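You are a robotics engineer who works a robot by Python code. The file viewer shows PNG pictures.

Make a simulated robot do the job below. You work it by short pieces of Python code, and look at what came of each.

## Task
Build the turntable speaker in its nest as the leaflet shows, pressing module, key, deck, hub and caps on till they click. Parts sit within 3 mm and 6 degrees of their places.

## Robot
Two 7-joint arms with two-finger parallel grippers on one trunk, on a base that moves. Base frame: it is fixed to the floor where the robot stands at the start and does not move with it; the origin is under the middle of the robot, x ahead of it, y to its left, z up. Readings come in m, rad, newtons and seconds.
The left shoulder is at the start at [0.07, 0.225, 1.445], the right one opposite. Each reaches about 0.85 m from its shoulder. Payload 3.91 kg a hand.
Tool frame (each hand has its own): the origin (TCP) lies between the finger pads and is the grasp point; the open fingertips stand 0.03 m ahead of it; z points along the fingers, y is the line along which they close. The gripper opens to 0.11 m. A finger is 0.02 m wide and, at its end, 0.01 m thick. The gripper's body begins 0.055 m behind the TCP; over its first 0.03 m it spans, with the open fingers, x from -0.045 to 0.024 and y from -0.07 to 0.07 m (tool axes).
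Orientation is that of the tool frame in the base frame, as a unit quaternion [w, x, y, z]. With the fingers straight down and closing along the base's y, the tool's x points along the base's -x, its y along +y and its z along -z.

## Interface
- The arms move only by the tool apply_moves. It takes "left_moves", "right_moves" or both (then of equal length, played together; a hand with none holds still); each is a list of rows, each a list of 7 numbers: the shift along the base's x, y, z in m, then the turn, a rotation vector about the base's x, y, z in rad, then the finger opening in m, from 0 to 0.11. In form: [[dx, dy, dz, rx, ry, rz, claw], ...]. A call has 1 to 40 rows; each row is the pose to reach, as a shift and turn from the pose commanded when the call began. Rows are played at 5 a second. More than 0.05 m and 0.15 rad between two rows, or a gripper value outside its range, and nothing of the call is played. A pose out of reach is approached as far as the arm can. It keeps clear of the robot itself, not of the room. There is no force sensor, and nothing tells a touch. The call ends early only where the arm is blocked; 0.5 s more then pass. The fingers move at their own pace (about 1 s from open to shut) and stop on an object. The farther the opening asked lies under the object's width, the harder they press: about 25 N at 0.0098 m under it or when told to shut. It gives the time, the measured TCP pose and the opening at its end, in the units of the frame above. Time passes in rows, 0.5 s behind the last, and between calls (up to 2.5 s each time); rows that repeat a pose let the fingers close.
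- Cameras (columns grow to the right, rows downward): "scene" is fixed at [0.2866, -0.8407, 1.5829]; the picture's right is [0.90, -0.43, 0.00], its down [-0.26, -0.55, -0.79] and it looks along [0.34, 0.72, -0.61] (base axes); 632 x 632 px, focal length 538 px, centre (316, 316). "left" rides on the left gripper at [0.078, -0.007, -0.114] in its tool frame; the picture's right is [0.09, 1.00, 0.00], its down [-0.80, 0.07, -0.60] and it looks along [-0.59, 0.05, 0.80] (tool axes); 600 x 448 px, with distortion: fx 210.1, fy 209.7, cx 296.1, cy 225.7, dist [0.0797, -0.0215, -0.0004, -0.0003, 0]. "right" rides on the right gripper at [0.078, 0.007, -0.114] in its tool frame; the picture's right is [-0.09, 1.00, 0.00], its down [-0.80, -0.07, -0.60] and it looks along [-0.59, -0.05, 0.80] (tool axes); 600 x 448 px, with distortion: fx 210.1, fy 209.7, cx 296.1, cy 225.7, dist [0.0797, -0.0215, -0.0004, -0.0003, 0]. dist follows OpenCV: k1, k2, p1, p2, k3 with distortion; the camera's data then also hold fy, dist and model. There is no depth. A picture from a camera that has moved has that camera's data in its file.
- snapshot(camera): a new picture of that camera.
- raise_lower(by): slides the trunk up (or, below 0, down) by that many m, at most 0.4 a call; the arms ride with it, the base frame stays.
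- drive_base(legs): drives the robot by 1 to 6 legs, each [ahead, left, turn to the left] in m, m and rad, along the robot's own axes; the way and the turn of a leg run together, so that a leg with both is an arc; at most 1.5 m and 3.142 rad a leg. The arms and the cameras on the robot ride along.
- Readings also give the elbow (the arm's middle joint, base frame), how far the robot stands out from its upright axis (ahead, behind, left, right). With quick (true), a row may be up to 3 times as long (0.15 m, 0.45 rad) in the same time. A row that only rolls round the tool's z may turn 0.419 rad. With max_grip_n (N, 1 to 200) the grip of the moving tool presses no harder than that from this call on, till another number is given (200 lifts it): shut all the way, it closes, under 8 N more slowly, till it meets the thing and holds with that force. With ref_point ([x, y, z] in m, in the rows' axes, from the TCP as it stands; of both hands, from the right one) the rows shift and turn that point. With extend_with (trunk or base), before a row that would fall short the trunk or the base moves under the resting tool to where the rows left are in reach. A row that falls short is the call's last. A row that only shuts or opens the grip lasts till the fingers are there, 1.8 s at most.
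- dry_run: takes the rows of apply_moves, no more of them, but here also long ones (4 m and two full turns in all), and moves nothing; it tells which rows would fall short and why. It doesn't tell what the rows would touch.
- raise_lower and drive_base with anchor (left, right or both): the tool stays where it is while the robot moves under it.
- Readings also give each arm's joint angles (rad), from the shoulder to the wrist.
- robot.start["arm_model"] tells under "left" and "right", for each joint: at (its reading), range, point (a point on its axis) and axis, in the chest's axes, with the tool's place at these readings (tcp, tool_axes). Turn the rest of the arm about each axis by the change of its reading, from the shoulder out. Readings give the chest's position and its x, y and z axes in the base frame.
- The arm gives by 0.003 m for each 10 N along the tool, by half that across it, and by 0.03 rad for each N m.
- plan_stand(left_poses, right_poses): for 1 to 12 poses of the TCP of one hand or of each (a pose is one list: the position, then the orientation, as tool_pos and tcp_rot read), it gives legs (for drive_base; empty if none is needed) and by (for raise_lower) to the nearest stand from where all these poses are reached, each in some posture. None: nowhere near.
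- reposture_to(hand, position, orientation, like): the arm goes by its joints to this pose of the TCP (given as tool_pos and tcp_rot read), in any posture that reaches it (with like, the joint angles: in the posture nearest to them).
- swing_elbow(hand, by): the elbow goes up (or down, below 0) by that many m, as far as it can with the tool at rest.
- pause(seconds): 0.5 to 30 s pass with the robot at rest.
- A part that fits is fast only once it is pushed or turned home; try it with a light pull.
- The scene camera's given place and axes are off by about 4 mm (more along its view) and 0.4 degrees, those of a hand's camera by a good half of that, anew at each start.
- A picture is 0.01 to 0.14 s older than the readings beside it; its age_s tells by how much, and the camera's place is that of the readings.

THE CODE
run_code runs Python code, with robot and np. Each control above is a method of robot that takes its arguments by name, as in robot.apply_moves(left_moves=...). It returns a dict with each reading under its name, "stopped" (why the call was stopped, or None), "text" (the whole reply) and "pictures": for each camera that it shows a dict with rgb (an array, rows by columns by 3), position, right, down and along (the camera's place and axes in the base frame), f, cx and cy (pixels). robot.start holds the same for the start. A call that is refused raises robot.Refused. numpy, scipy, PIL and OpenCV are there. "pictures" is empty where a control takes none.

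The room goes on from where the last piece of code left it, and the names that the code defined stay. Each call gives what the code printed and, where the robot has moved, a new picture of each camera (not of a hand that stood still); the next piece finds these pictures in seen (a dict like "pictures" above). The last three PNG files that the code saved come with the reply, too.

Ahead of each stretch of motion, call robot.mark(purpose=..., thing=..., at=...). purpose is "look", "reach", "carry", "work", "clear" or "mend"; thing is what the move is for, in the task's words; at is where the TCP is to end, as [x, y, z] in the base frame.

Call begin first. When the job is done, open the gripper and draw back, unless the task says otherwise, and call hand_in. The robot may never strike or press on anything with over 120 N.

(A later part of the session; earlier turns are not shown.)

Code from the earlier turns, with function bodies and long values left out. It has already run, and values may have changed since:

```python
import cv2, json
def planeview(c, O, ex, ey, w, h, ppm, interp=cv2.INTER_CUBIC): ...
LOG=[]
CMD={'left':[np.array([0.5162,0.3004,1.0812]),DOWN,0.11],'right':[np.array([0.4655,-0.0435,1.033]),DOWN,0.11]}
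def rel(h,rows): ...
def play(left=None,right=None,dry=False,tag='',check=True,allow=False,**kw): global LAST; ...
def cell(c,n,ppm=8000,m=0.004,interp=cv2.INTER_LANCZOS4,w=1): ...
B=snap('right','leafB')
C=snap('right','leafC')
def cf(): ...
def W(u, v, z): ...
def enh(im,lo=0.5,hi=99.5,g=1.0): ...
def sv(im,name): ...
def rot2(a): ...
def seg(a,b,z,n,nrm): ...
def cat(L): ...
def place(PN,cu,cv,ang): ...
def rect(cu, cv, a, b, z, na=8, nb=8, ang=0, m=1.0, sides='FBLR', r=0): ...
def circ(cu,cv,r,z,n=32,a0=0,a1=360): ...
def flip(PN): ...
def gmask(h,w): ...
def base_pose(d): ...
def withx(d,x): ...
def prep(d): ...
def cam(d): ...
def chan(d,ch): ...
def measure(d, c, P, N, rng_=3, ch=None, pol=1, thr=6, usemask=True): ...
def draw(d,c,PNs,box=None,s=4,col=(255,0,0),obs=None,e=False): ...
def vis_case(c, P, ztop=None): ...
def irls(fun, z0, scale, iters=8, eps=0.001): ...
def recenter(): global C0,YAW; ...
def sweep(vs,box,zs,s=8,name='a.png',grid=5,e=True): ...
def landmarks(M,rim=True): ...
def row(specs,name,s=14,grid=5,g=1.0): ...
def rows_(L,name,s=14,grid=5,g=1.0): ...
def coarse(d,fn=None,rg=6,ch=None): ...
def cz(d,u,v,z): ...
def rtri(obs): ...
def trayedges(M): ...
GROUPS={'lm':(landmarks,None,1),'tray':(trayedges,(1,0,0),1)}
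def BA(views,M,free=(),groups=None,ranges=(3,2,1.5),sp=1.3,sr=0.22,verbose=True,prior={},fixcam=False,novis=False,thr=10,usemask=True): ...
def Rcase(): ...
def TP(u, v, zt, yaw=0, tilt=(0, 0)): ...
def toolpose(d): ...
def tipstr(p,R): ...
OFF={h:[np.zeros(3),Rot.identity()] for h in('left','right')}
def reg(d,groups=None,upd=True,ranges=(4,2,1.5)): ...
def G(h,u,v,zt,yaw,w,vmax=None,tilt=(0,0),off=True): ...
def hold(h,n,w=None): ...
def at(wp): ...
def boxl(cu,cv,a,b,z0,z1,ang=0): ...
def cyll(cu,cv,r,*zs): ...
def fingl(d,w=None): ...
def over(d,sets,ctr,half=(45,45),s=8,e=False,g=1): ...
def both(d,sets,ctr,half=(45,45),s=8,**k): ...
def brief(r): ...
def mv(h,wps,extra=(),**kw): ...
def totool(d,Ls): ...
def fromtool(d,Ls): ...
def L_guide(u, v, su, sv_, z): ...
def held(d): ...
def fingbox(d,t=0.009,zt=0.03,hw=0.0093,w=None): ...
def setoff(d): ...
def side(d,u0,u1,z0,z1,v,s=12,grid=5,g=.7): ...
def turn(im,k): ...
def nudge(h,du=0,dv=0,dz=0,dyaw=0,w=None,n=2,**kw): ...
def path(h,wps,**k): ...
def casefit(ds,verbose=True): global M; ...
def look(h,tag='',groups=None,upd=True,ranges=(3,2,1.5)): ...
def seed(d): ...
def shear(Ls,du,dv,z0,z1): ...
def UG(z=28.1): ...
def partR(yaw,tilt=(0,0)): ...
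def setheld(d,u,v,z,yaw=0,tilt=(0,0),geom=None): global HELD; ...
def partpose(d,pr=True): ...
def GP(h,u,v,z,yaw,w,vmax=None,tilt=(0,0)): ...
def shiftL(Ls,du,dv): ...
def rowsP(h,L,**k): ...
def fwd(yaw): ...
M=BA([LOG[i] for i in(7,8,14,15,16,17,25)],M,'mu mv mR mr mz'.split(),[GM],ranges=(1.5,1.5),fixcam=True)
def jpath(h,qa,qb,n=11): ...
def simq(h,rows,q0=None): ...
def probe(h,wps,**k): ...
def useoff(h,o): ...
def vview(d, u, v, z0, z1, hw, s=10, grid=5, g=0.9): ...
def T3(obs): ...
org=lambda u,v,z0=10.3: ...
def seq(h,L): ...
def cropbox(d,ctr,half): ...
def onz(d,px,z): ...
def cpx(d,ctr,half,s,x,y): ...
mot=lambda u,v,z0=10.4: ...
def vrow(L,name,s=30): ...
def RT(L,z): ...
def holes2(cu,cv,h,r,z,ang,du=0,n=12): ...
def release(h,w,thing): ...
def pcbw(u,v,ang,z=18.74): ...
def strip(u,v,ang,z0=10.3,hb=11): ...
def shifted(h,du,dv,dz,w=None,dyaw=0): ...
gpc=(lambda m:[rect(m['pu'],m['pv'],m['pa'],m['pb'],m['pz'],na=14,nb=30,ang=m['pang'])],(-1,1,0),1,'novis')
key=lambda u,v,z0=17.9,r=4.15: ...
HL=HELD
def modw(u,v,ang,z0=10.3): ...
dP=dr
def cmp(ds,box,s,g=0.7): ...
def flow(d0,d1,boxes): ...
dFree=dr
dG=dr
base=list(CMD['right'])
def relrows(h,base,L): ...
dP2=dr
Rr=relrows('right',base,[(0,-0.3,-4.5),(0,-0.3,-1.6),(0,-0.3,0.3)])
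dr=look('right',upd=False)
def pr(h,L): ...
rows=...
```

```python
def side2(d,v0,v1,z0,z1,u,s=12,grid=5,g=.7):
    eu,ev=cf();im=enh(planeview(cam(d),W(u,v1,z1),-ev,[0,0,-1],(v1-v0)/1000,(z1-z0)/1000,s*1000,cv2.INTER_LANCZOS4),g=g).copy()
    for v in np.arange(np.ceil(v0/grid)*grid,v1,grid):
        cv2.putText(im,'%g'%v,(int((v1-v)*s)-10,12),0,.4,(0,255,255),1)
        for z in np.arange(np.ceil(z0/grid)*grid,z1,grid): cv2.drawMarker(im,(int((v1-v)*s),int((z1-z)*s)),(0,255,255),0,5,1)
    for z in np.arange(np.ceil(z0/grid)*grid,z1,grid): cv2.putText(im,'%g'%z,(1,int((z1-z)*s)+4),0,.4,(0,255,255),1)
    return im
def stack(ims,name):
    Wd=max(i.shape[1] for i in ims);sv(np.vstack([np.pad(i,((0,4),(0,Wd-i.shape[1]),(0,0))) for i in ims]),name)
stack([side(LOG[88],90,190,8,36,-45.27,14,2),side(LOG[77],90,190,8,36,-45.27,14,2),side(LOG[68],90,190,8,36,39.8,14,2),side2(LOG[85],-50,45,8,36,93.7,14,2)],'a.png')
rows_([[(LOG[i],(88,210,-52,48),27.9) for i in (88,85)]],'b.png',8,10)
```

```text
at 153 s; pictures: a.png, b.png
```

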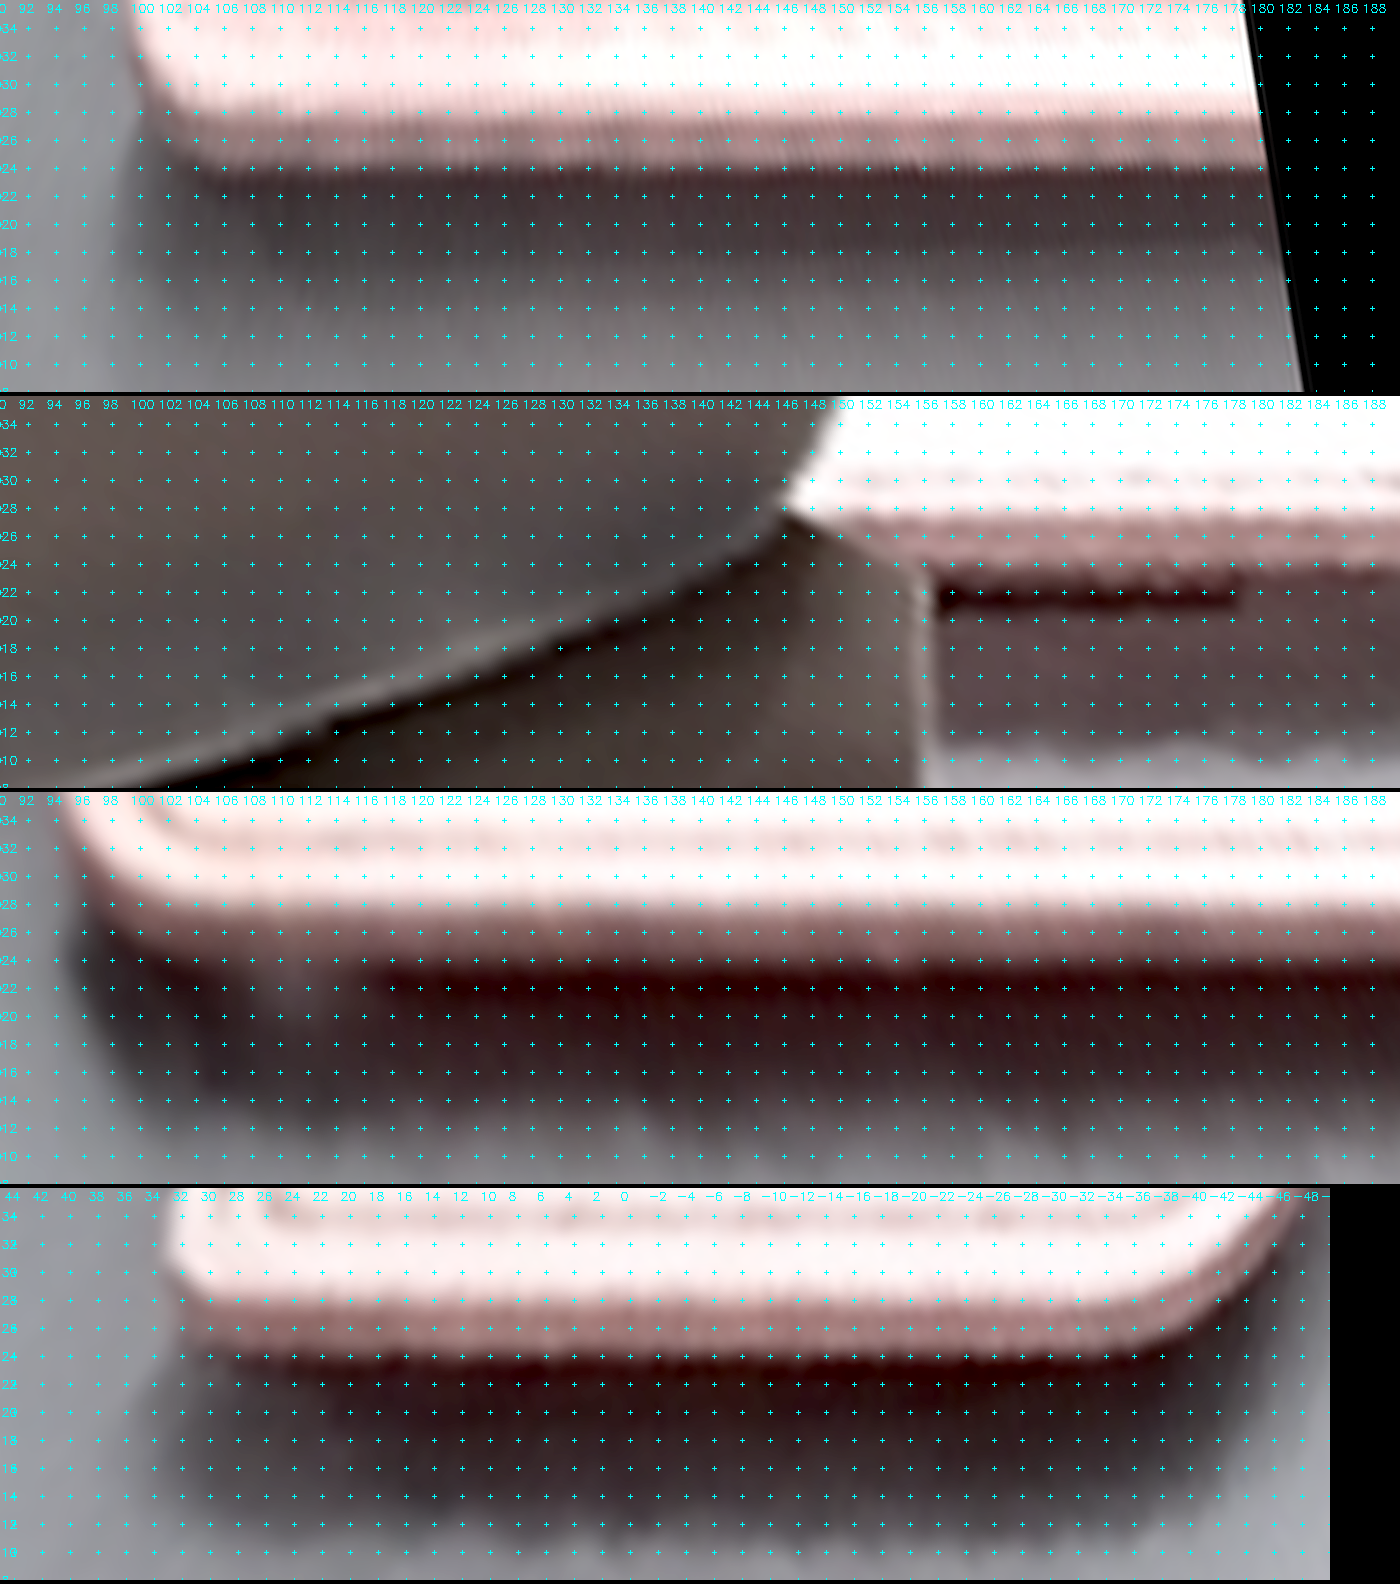

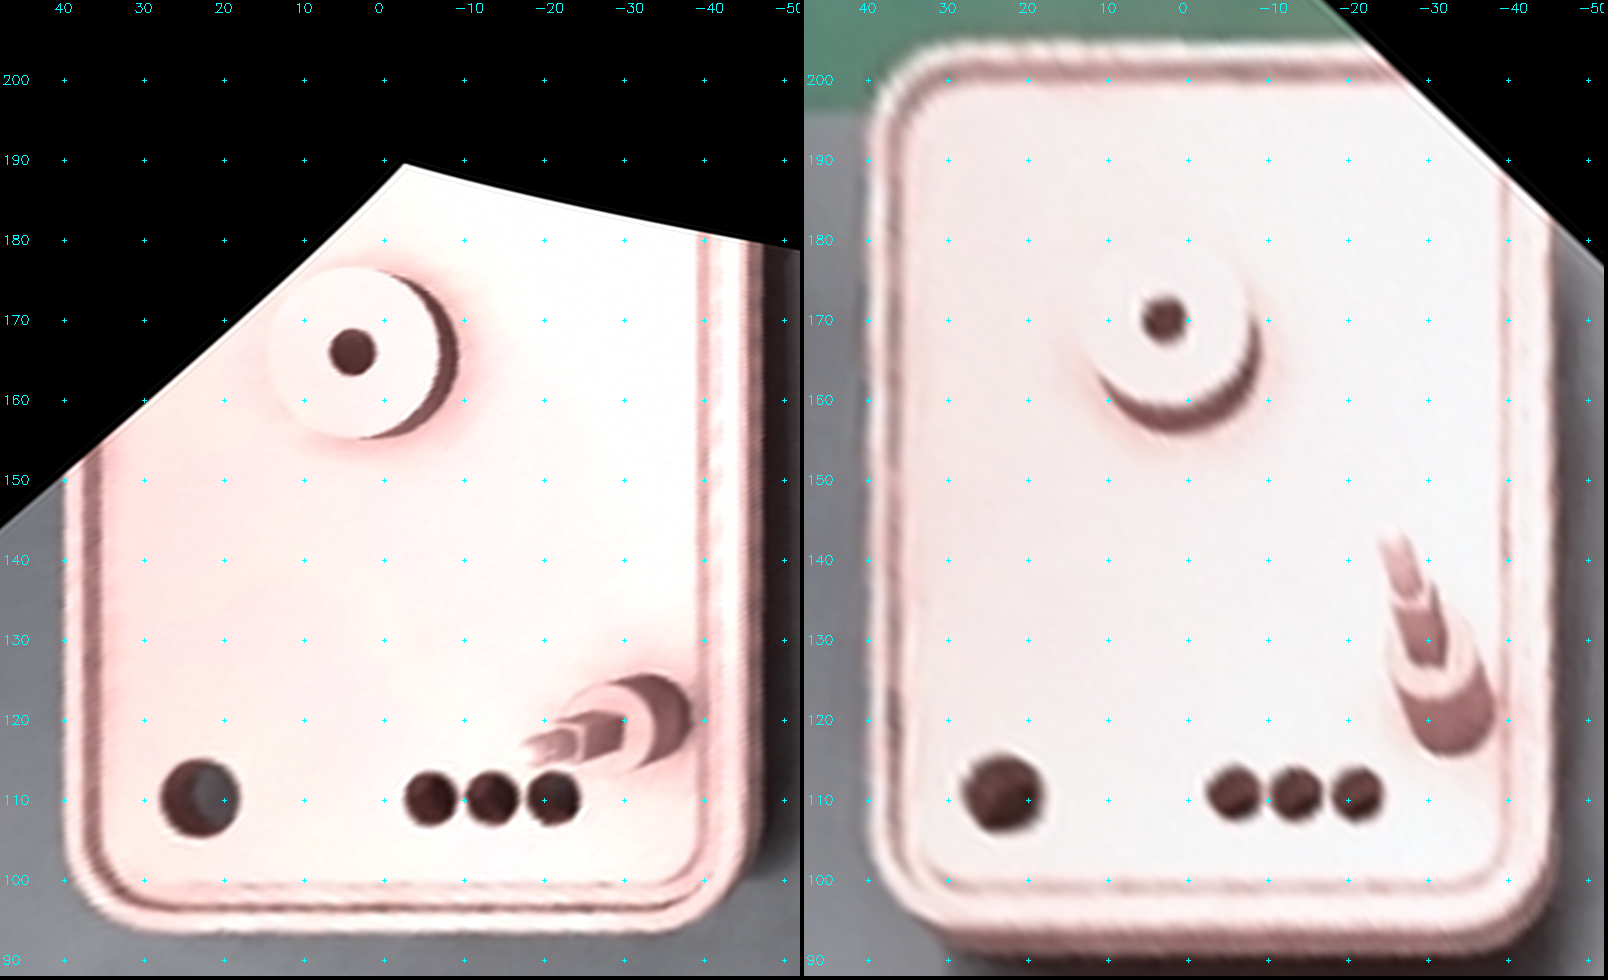

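```python
Rr=relrows('right',base,[(-0.4,-0.45,-1.3)]);Rr.append([Rr[-1][0],Rr[-1][1],0.026])
robot.mark(purpose='clear',thing='module',at=at(Rr[-1]))
play(right=Rr)
dr=look('right');mp=BA([dr],M,['pu','pv','pang'],[gpc],ranges=(2,1.5,1.2),fixcam=True,thr=6);casefit([dr])
rows_([[(d,(-48,-16,-12,20),44.5) for d in (dFree,dP2,dr)]],'b.png',16,2)
DU,DV=143,-2.73
useoff('right',[0,-0.3,-2.3])
Rr=path('right',[G('right',-24,4.3,64,178.4,26,18),G('right',-12,-45,72,179,40,35),G('right',50,-85,72,180,75),G('right',125,-70,68,180,97),G('right',DU,DV-5,60,180,97,35),G('right',DU,DV,50,180,97,20),G('right',DU,DV,38,180,97,10)],blend=0.4)+seq('right',[(DU,DV,z,180,97) for z in (35.5,33.7)])
QU,QV=-39.2,26.3
w0=GP('left',174.1,114.3,42,0,0,14)
offL=OFF['left'][0].copy();useoff('left',[-1.1,-3.1,-1.7])
L=hold('left',1)+path('left',[w0,GP('left',140,150,60,0,0,35),GP('left',30,150,62,0,0),GP('left',QU,QV+30,62,0,0,35),GP('left',QU,QV,58,0,0,18),GP('left',QU,QV,52,0,0,6)],blend=0.4)+rowsP('left',[(QU,QV,z,0,0) for z in (50,48.3)])
for i in range(max(len(L),len(Rr))): print(tipstr(*L[min(i,len(L)-1)][:2])[:32],'|',tipstr(*Rr[min(i,len(Rr)-1)][:2])[:40],round(Rr[min(i,len(Rr)-1)][2]*1000))
play(left=L,right=Rr,dry=True);
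```

```text
2 rows t=153.6 stopped=None
 left err mm [ 1.3 -4.3  0.9] deg [-0.   0.1 -0.1] w 7.3 q [ 1.3  -0.11 -2.27  0.39 -1.    0.47 -0.16]
 right err mm [ 1.3 -0.7  0.6] deg [ 0.  -0.3 -0.2] w 26.2 q [ 0.08 -0.09 -0.38  1.59 -0.44 -1.7  -2.38]
98 right [ 0.97 -0.88 -1.46  0.18 -0.08 -0.09] n 230 inl 216 med 0.11
  true tip [-24.34   4.39  40.55] yaw 178.35 tilt(u,v) 0.22 -0.16 sd [0.16 0.12 0.13]
  cmd  tip [-24.36   5.03  43.06] yaw 178.55 tilt(u,v) 0.12 0.19 w 26.2
98 right  n 37 inl 32 med 0.08
pu=-35.57(0.15) pv=0.59(0.13) pang=-0.30(0.39)
case at -0.29 0.37 -0.03 deg
tip [176.61 118.05  26.41] yaw - | tip [-24.22   4.81  51.13] yaw 178.56 ti 26
tip [176.61 118.05  32.71] yaw - | tip [-22.13  -3.16  65.7 ] yaw 178.69 ti 27
tip [175.39 119.26  46.19] yaw - | tip [-13.74 -32.28  72.12] yaw 179.06 ti 37
tip [160.54 133.89  58.58] yaw - | tip [ 11.79 -59.73  74.24] yaw 179.58 ti 53
tip [132.68 150.92  67.66] yaw - | tip [ 49.41 -79.08  73.97] yaw -179.91 t 74
tip [ 90.72 153.19  69.55] yaw - | tip [ 92.19 -76.07  72.03] yaw -179.80 t 87
tip [ 46.88 151.86  70.33] yaw - | tip [124.98 -60.06  69.14] yaw -179.80 t 97
tip [ 17.75 134.45  70.63] yaw - | tip [136.67 -29.23  64.95] yaw -179.80 t 97
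tip [ -2.83 107.09  70.63] yaw - | tip [142.6   -5.97  56.03] yaw -179.80 t 97
tip [-23.08  79.56  70.62] yaw - | tip [143.    -2.47  44.88] yaw -179.80 t 97
tip [-36.84  54.9   69.81] yaw - | tip [143.    -2.43  40.3 ] yaw -179.80 t 97
tip [-37.98  37.41  67.5 ] yaw - | tip [143.    -2.43  37.8 ] yaw -179.80 t 97
tip [-37.98  29.75  63.35] yaw - | tip [143.    -2.43  36.  ] yaw -179.80 t 97
tip [-37.98  29.5   60.63] yaw - | tip [143.    -2.43  36.  ] yaw -179.80 t 97
tip [-37.98  29.5   58.63] yaw - | tip [143.    -2.43  36.  ] yaw -179.80 t 97
tip [-37.98  29.5   56.93] yaw - | tip [143.    -2.43  36.  ] yaw -179.80 t 97
16 rows; every row is in reach
at 154 s; pictures: scene, right, b.png
```

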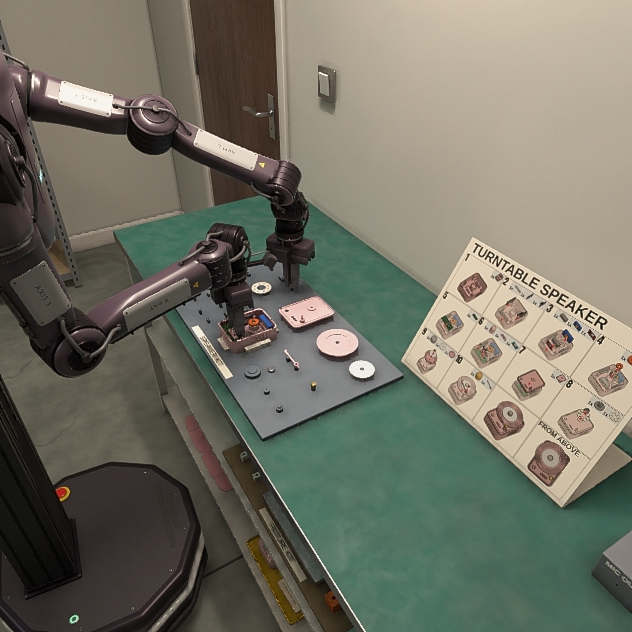

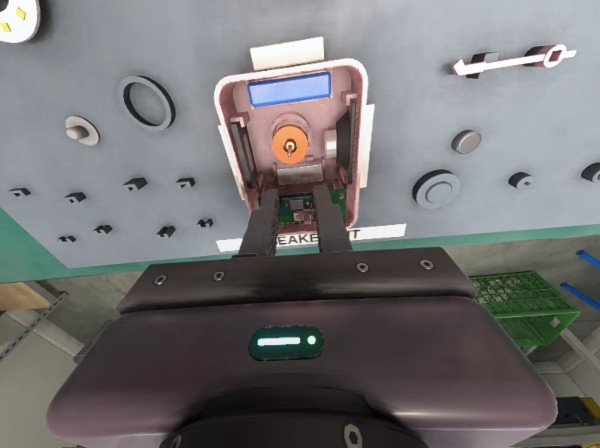

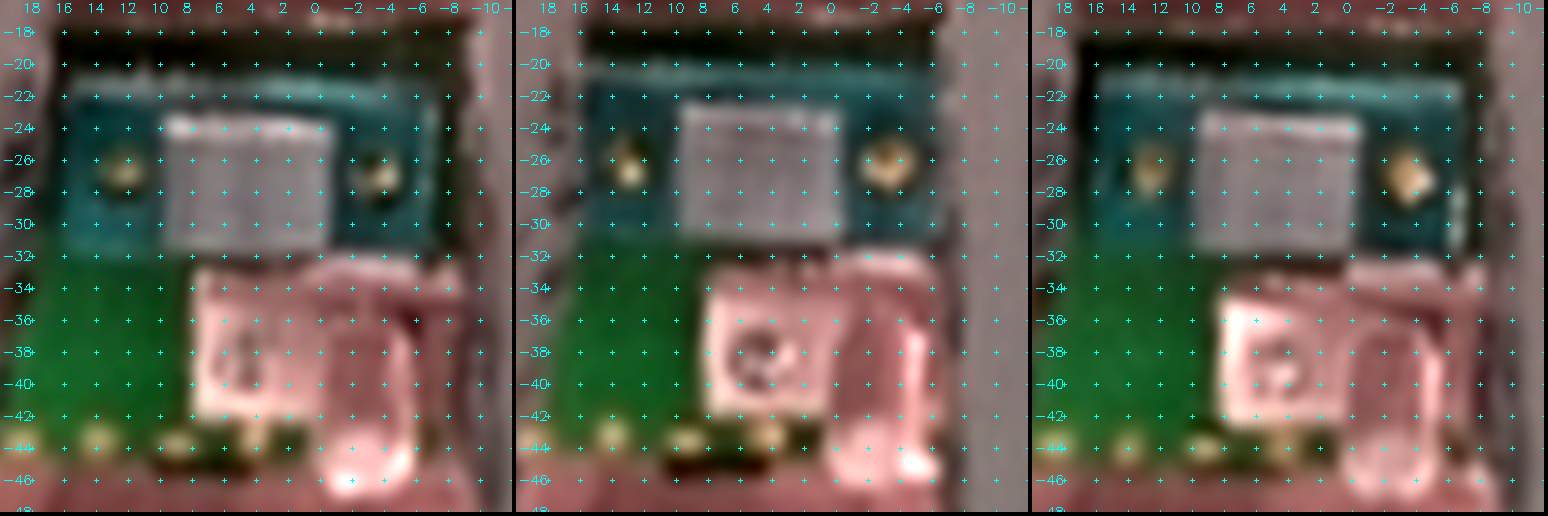

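```python
robot.mark(purpose='carry',thing='key (left hand); right hand reaches for the deck',at=at(L[-1]))
play(left=L,right=Rr)
HELD=HL
dl=look('left');X,a,t=partpose(dl);casefit([dl]);M.update(pu=-35.55,pv=0.55,pang=-0.2);mp=BA([dl],M,['pu','pv','pang'],[gpc],ranges=(2,1.5,1.2),fixcam=True,thr=6)
dr=look('right',ranges=(5,3,2,1.5))
sv(both(dl,[held(dl),pcbw(mp['pu'],mp['pv'],mp['pang'],38.3),fingl(dl)],(QU,QV-5,45),(40,32),10,e=True,g=0.7),'a.png')
rows_([[(dl,(-56,-16,0,42),41.15)]],'b.png',20,2)
```

```text
16 rows t=157.8 stopped=None
 left err mm [ 0.3 -2.7 -0.8] deg [0.1 0.2 0.1] w 7.3 q [ 1.39  0.14 -1.96  1.51 -1.14 -0.16  0.47]
 right err mm [ 3.1 -0.3  0.6] deg [-0.1 -0.1 -0.7] w 96.4 q [ 0.69 -0.2  -0.3   0.74 -0.3  -1.45 -2.58]
99 left [ 0.75 -0.44 -1.21  0.13  0.19  0.  ] n 248 inl 227 med 0.08
  true tip [-38.73  26.73  55.05] yaw -147.31 tilt(u,v) -0.06 -0.09 sd [0.25 0.12 0.12]
  cmd  tip [-37.98  29.5   56.93] yaw -147.30 tilt(u,v) -0.28 -0.32 w 7.3
  part at [-38.86  26.63  48.11] yaw 0.40 tilt [-0.01  0.09]
case at -0.20 0.43 -0.15 deg
99 left  n 50 inl 39 med 0.15
pu=-35.69(0.11) pv=0.48(0.16) pang=-0.05(0.28)
100 right [-0.66 -1.71 -2.6   0.24 -0.07 -0.06] n 271 inl 228 med 0.12
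  true tip [142.61  -2.83  33.85] yaw 179.57 tilt(u,v) -0.02 0.19 sd [0.14 0.11 0.11]
  cmd  tip [143.    -2.43  36.  ] yaw -179.80 tilt(u,v) -0.10 0.36 w 96.4
held centre [-38.75  26.7   54.16] min [-42.92  22.55  48.15] max [-34.59  30.85  60.17]
at 158 s; pictures: scene, right, left, a.png, b.png
```

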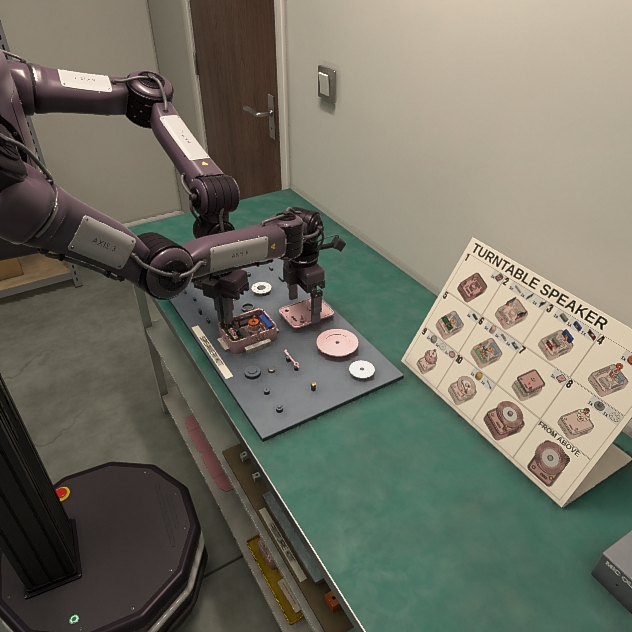

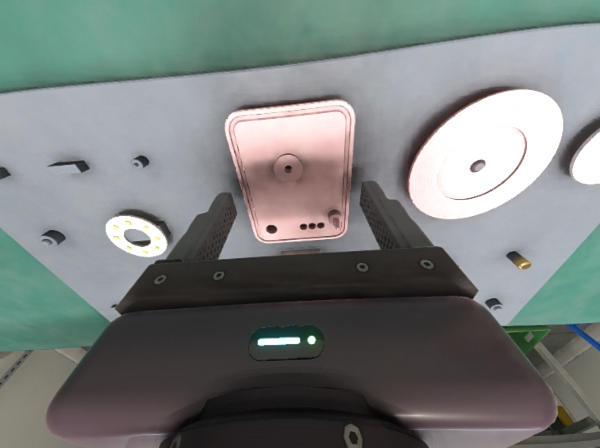

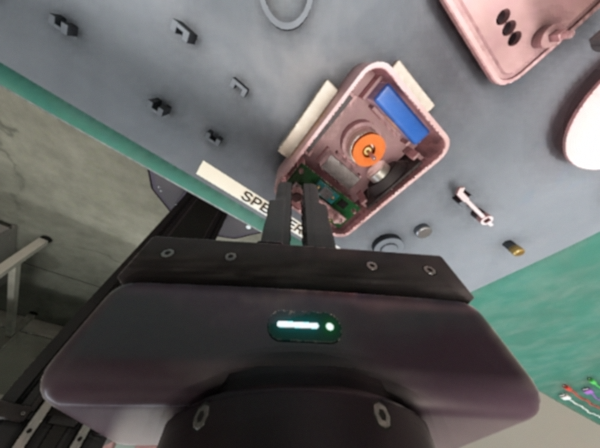

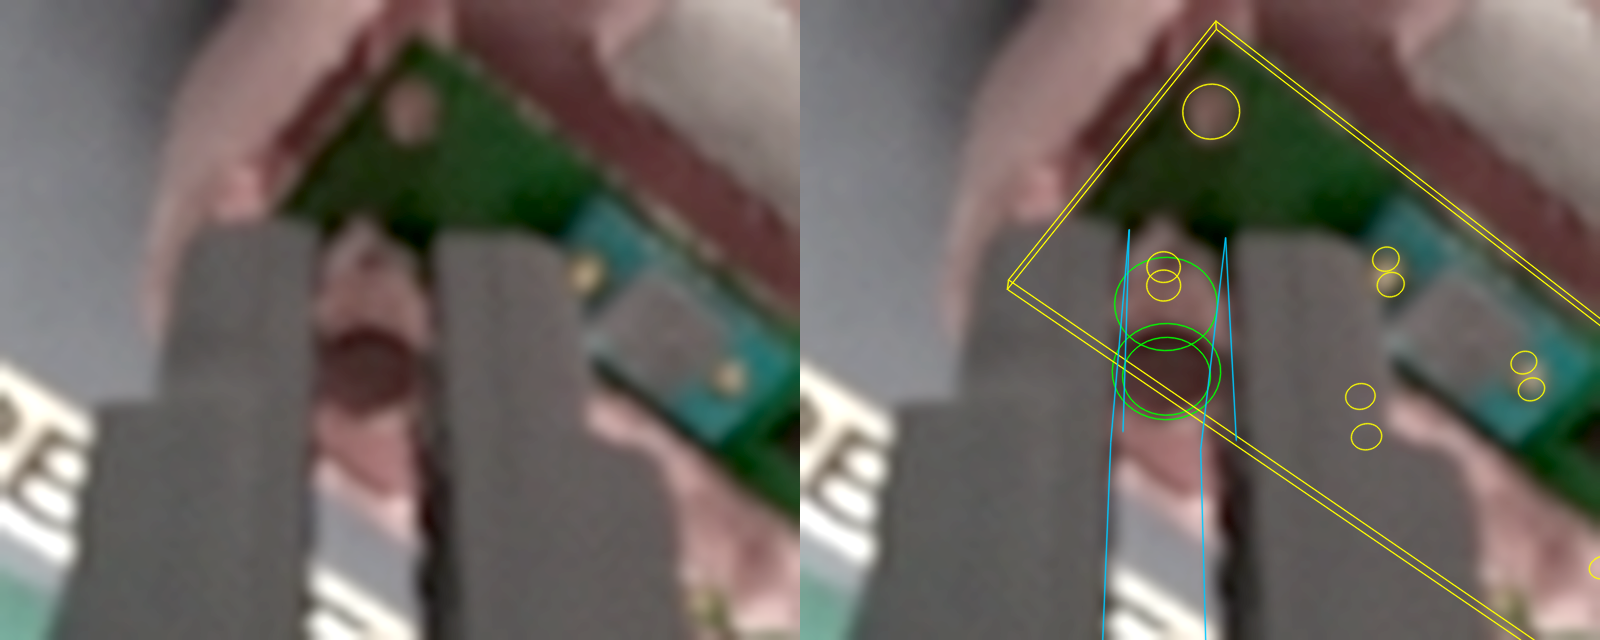

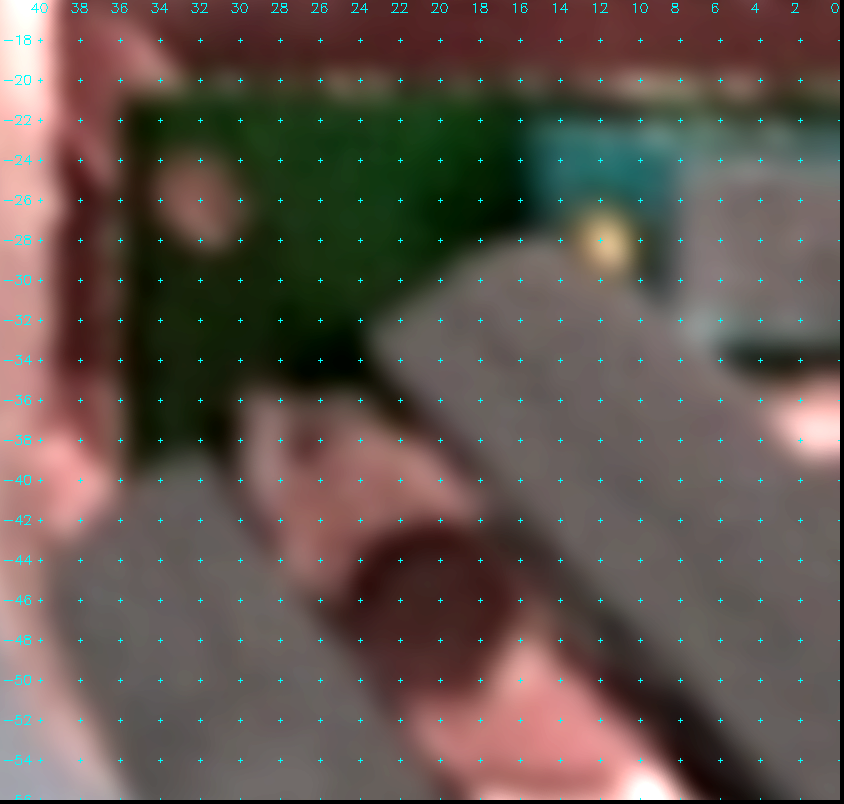

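```python
useoff('left',[-0.85,-2.85,-1.8])
QU,QV=-39.22,26.6
L=rowsP('left',[(QU,QV,z,0.3,0) for z in (46.6,45.2,43.8,42.4)])
useoff('right',[-0.2,-0.3,-2.2])
Rr=seq('right',[(DU,DV,z,180,w) for z,w in ((30,96),(27.6,92),(26.1,92),(24.7,92))])
robot.mark(purpose='carry',thing='key (left hand); right hand reaches for the deck',at=at(L[-1]))
play(left=L,right=Rr)
dl=look('left');X,a,t=partpose(dl);mp=BA([dl],M,['pu','pv','pang'],[gpc],ranges=(2,1.5,1.2),fixcam=True,thr=6)
dr=look('right')
sv(both(dl,[held(dl),pcbw(mp['pu'],mp['pv'],mp['pang'],38.3),fingl(dl)],(QU,QV-5,45),(40,32),10,e=True,g=0.7),'a.png')
```

```text
4 rows t=159.2 stopped=None
 left err mm [-0.9 -3.5  0.4] deg [0.1 0.3 0.2] w 7.3 q [ 1.38  0.14 -1.97  1.49 -1.13 -0.17  0.46]
 right err mm [ 1.6 -0.9 -1. ] deg [-0.5 -0.2 -0.7] w 91.7 q [ 0.7  -0.2  -0.32  0.71 -0.29 -1.42 -2.59]
101 left [-0.53 -0.6  -1.57  0.18  0.17  0.01] n 240 inl 233 med 0.11
  true tip [-39.18  26.07  49.37] yaw -147.26 tilt(u,v) -0.07 -0.11 sd [0.23 0.12 0.12]
  cmd  tip [-38.25  29.55  51.13] yaw -147.40 tilt(u,v) -0.27 -0.41 w 7.3
  part at [-39.31  25.97  42.43] yaw 0.45 tilt [-0.01  0.07]
101 left  n 50 inl 40 med 0.18
pu=-35.72(0.10) pv=0.35(0.15) pang=-0.20(0.28)
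102 right [-0.5  -0.72 -1.74  0.32 -0.07 -0.06] n 245 inl 194 med 0.11
  true tip [142.57  -3.55  23.7 ] yaw -179.90 tilt(u,v) -0.29 -0.09 sd [0.13 0.12 0.11]
  cmd  tip [143.2   -2.43  26.9 ] yaw -179.37 tilt(u,v) -0.08 0.17 w 91.7
held centre [-39.31  25.97  48.43] min [-43.46  21.82  42.43] max [-35.15  30.12  54.44]
at 159 s; pictures: scene, right, left, a.png
```

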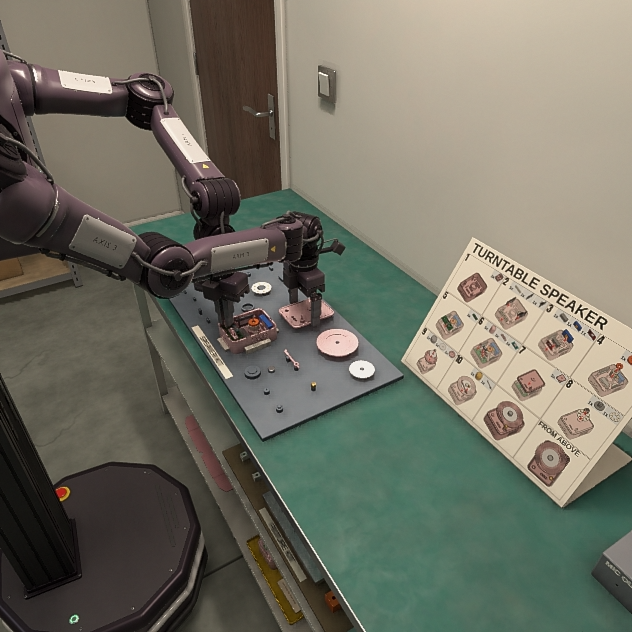

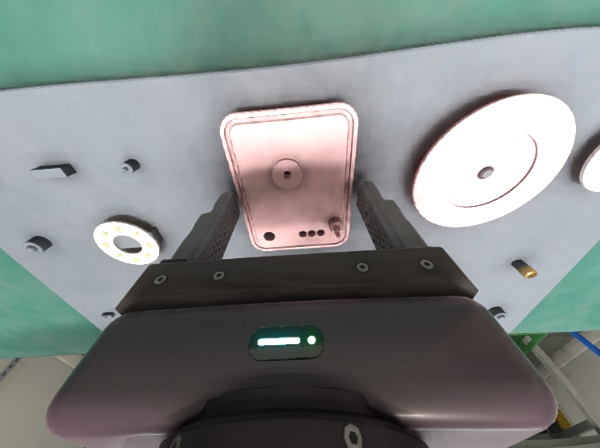

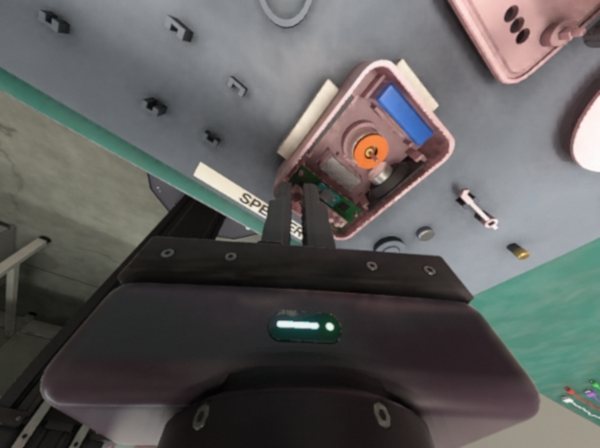

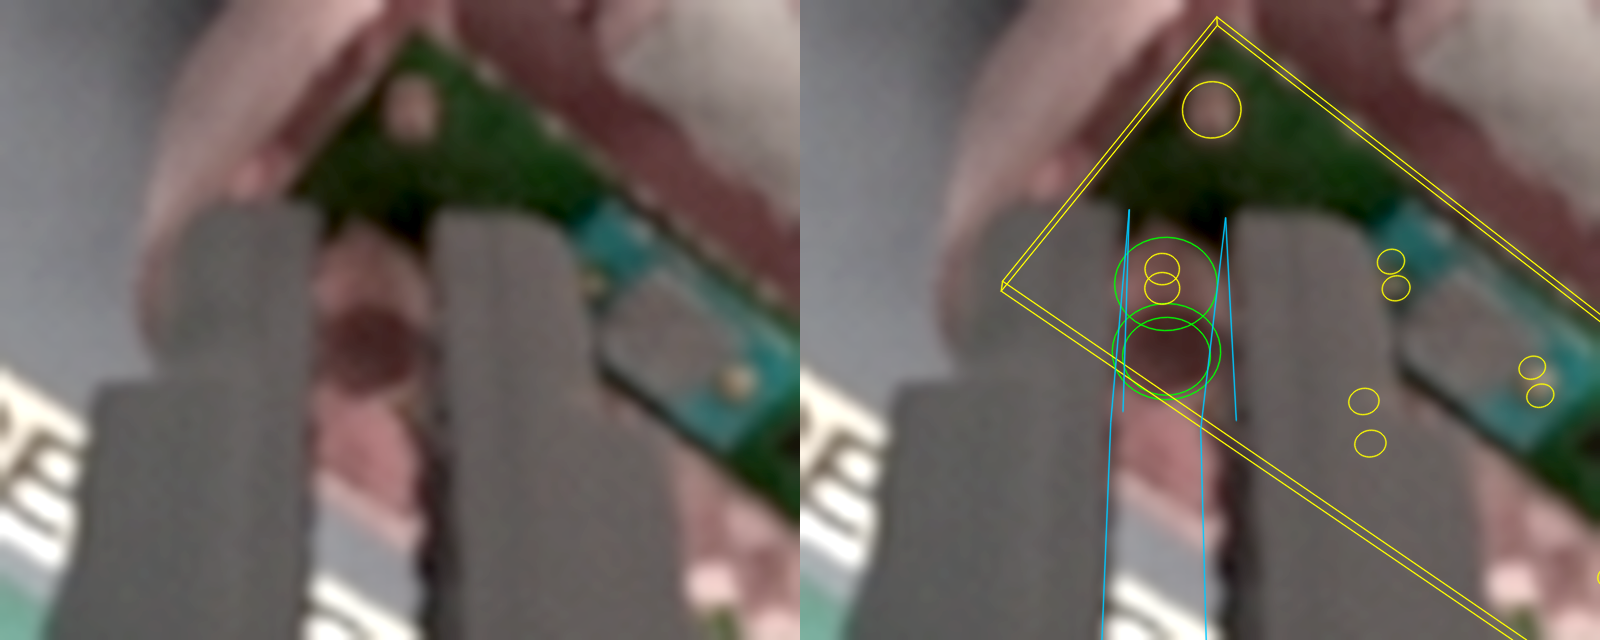

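```python
baseL=list(CMD['left'])
L=relrows('left',baseL,[(0,0.3,-1.4),(0,0.3,-3.5),(0,0.3,-6.0),(0,0.3,-8.6),(0,0.3,-8.6)])
Rr=[shifted('right',0.2,0.6,1.0)]*4+[shifted('right',0.2,0.6,1.0,0)]
robot.mark(purpose='work',thing='key (left hand); right hand grips the deck',at=at(shifted('left',0,0.3,-1.3)))
play(left=L,right=Rr,max_grip_n=40)
dK0=dl;dl=look('left',upd=False);X,a,t=partpose(dl);mp=BA([dl],M,['pu','pv','pang'],[gpc],ranges=(2,1.5,1.2),fixcam=True,thr=6)
gd=GROUPS.pop('deck');dr=look('right')
md=BA([dr],M,['du','dv','dang'],[gd],ranges=(2,1.5,1.2),fixcam=True)
sv(both(dl,[held(dl),pcbw(mp['pu'],mp['pv'],mp['pang'],38.3),fingl(dl)],(QU,QV-5,45),(40,32),10,e=True,g=0.7),'a.png')
flow(dK0,dl,[(291,190,303,206),(292,163,312,180),(318,183,338,200)])
```

```text
5 rows t=161.5 stopped=None
 left err mm [-0.4 -3.3  5.3] deg [-0.2  0.2  0.2] w 7.3 q [ 1.37  0.14 -1.97  1.48 -1.12 -0.17  0.45]
 right err mm [-1.3 -1.8 -0.2] deg [-0.  -0.4 -0.6] w 84.2 q [ 0.69 -0.2  -0.31  0.71 -0.3  -1.42 -2.58]
103 left [-0.47 -0.19 -1.32  0.1   0.13 -0.07] n 224 inl 211 med 0.07
  true tip [-38.75  26.2   46.01] yaw -147.27 tilt(u,v) -0.13 -0.17 sd [0.22 0.12 0.14]
  cmd  tip [-38.25  29.85  42.53] yaw -147.40 tilt(u,v) -0.27 -0.41 w 7.3
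  part at [-38.87  26.09  39.07] yaw 0.44 tilt [-0.07  0.01]
103 left  n 48 inl 40 med 0.15
pu=-35.52(0.10) pv=0.40(0.18) pang=-0.16(0.26)
104 right [-1.1   0.17 -1.81  0.26  0.01 -0.03] n 193 inl 160 med 0.08
  true tip [141.6   -2.65  25.24] yaw -179.87 tilt(u,v) 0.03 -0.26 sd [0.15 0.16 0.12]
  cmd  tip [143.4   -1.83  27.9 ] yaw -179.37 tilt(u,v) -0.08 0.17 w 84.2
104 right  n 52 inl 50 med 0.14
du=147.83(0.08) dv=-2.53(0.11) dang=0.04(0.18)
held centre [-38.87  26.1   45.07] min [-43.02  21.94  39.07] max [-34.72  30.26  51.08]
(291, 190, 303, 206) shift px (-0.5, 0.0) corr 0.86
(292, 163, 312, 180) shift px (-0.375, 2.375) corr 0.94
(318, 183, 338, 200) shift px (0.5, 2.5) corr 0.76
at 162 s; pictures: scene, right, left, a.png
```

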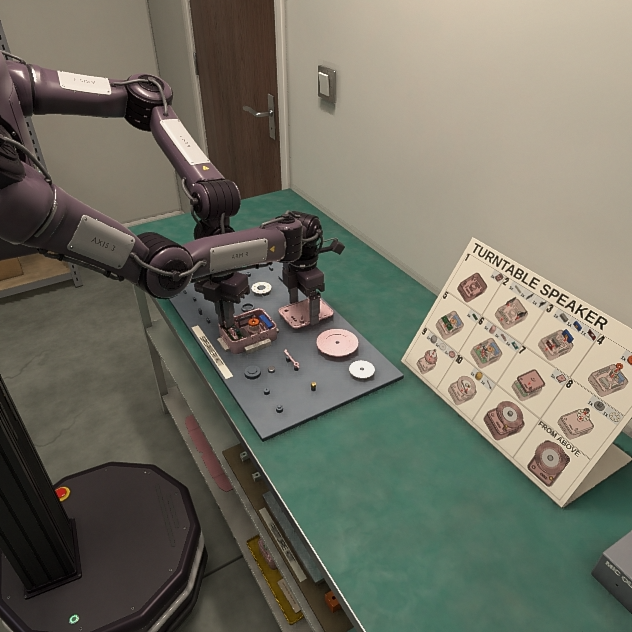

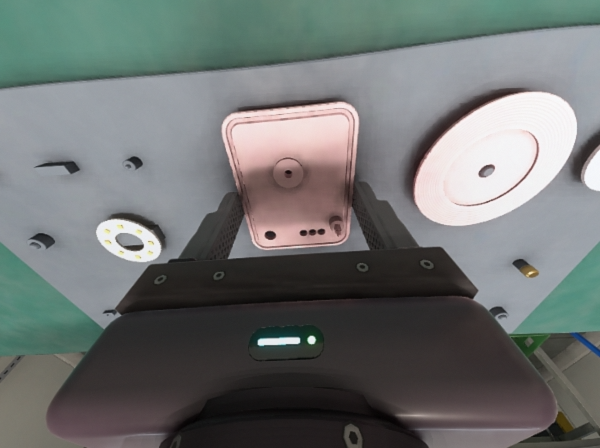

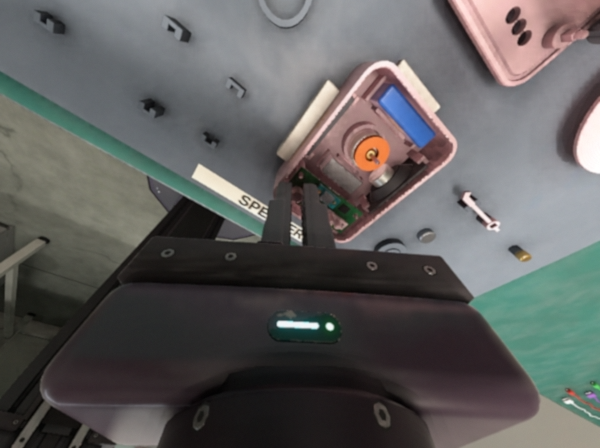

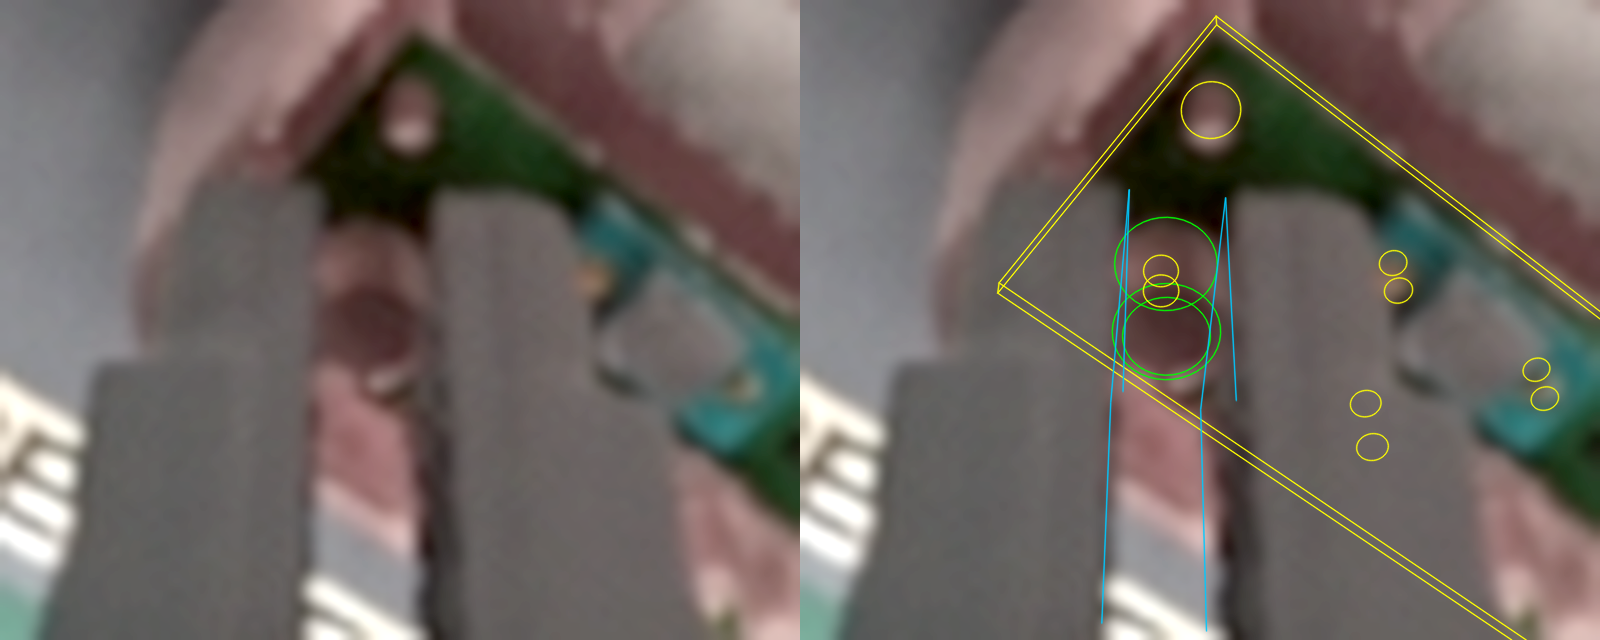

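```python
sv(cell(B,7,7500,w=2),'a.png');sv(cell(C,9,7500,w=2),'b.png');sv(cell(C,11,7500,w=2),'c.png')
```

```text
at 162 s; pictures: a.png, b.png, c.png
```

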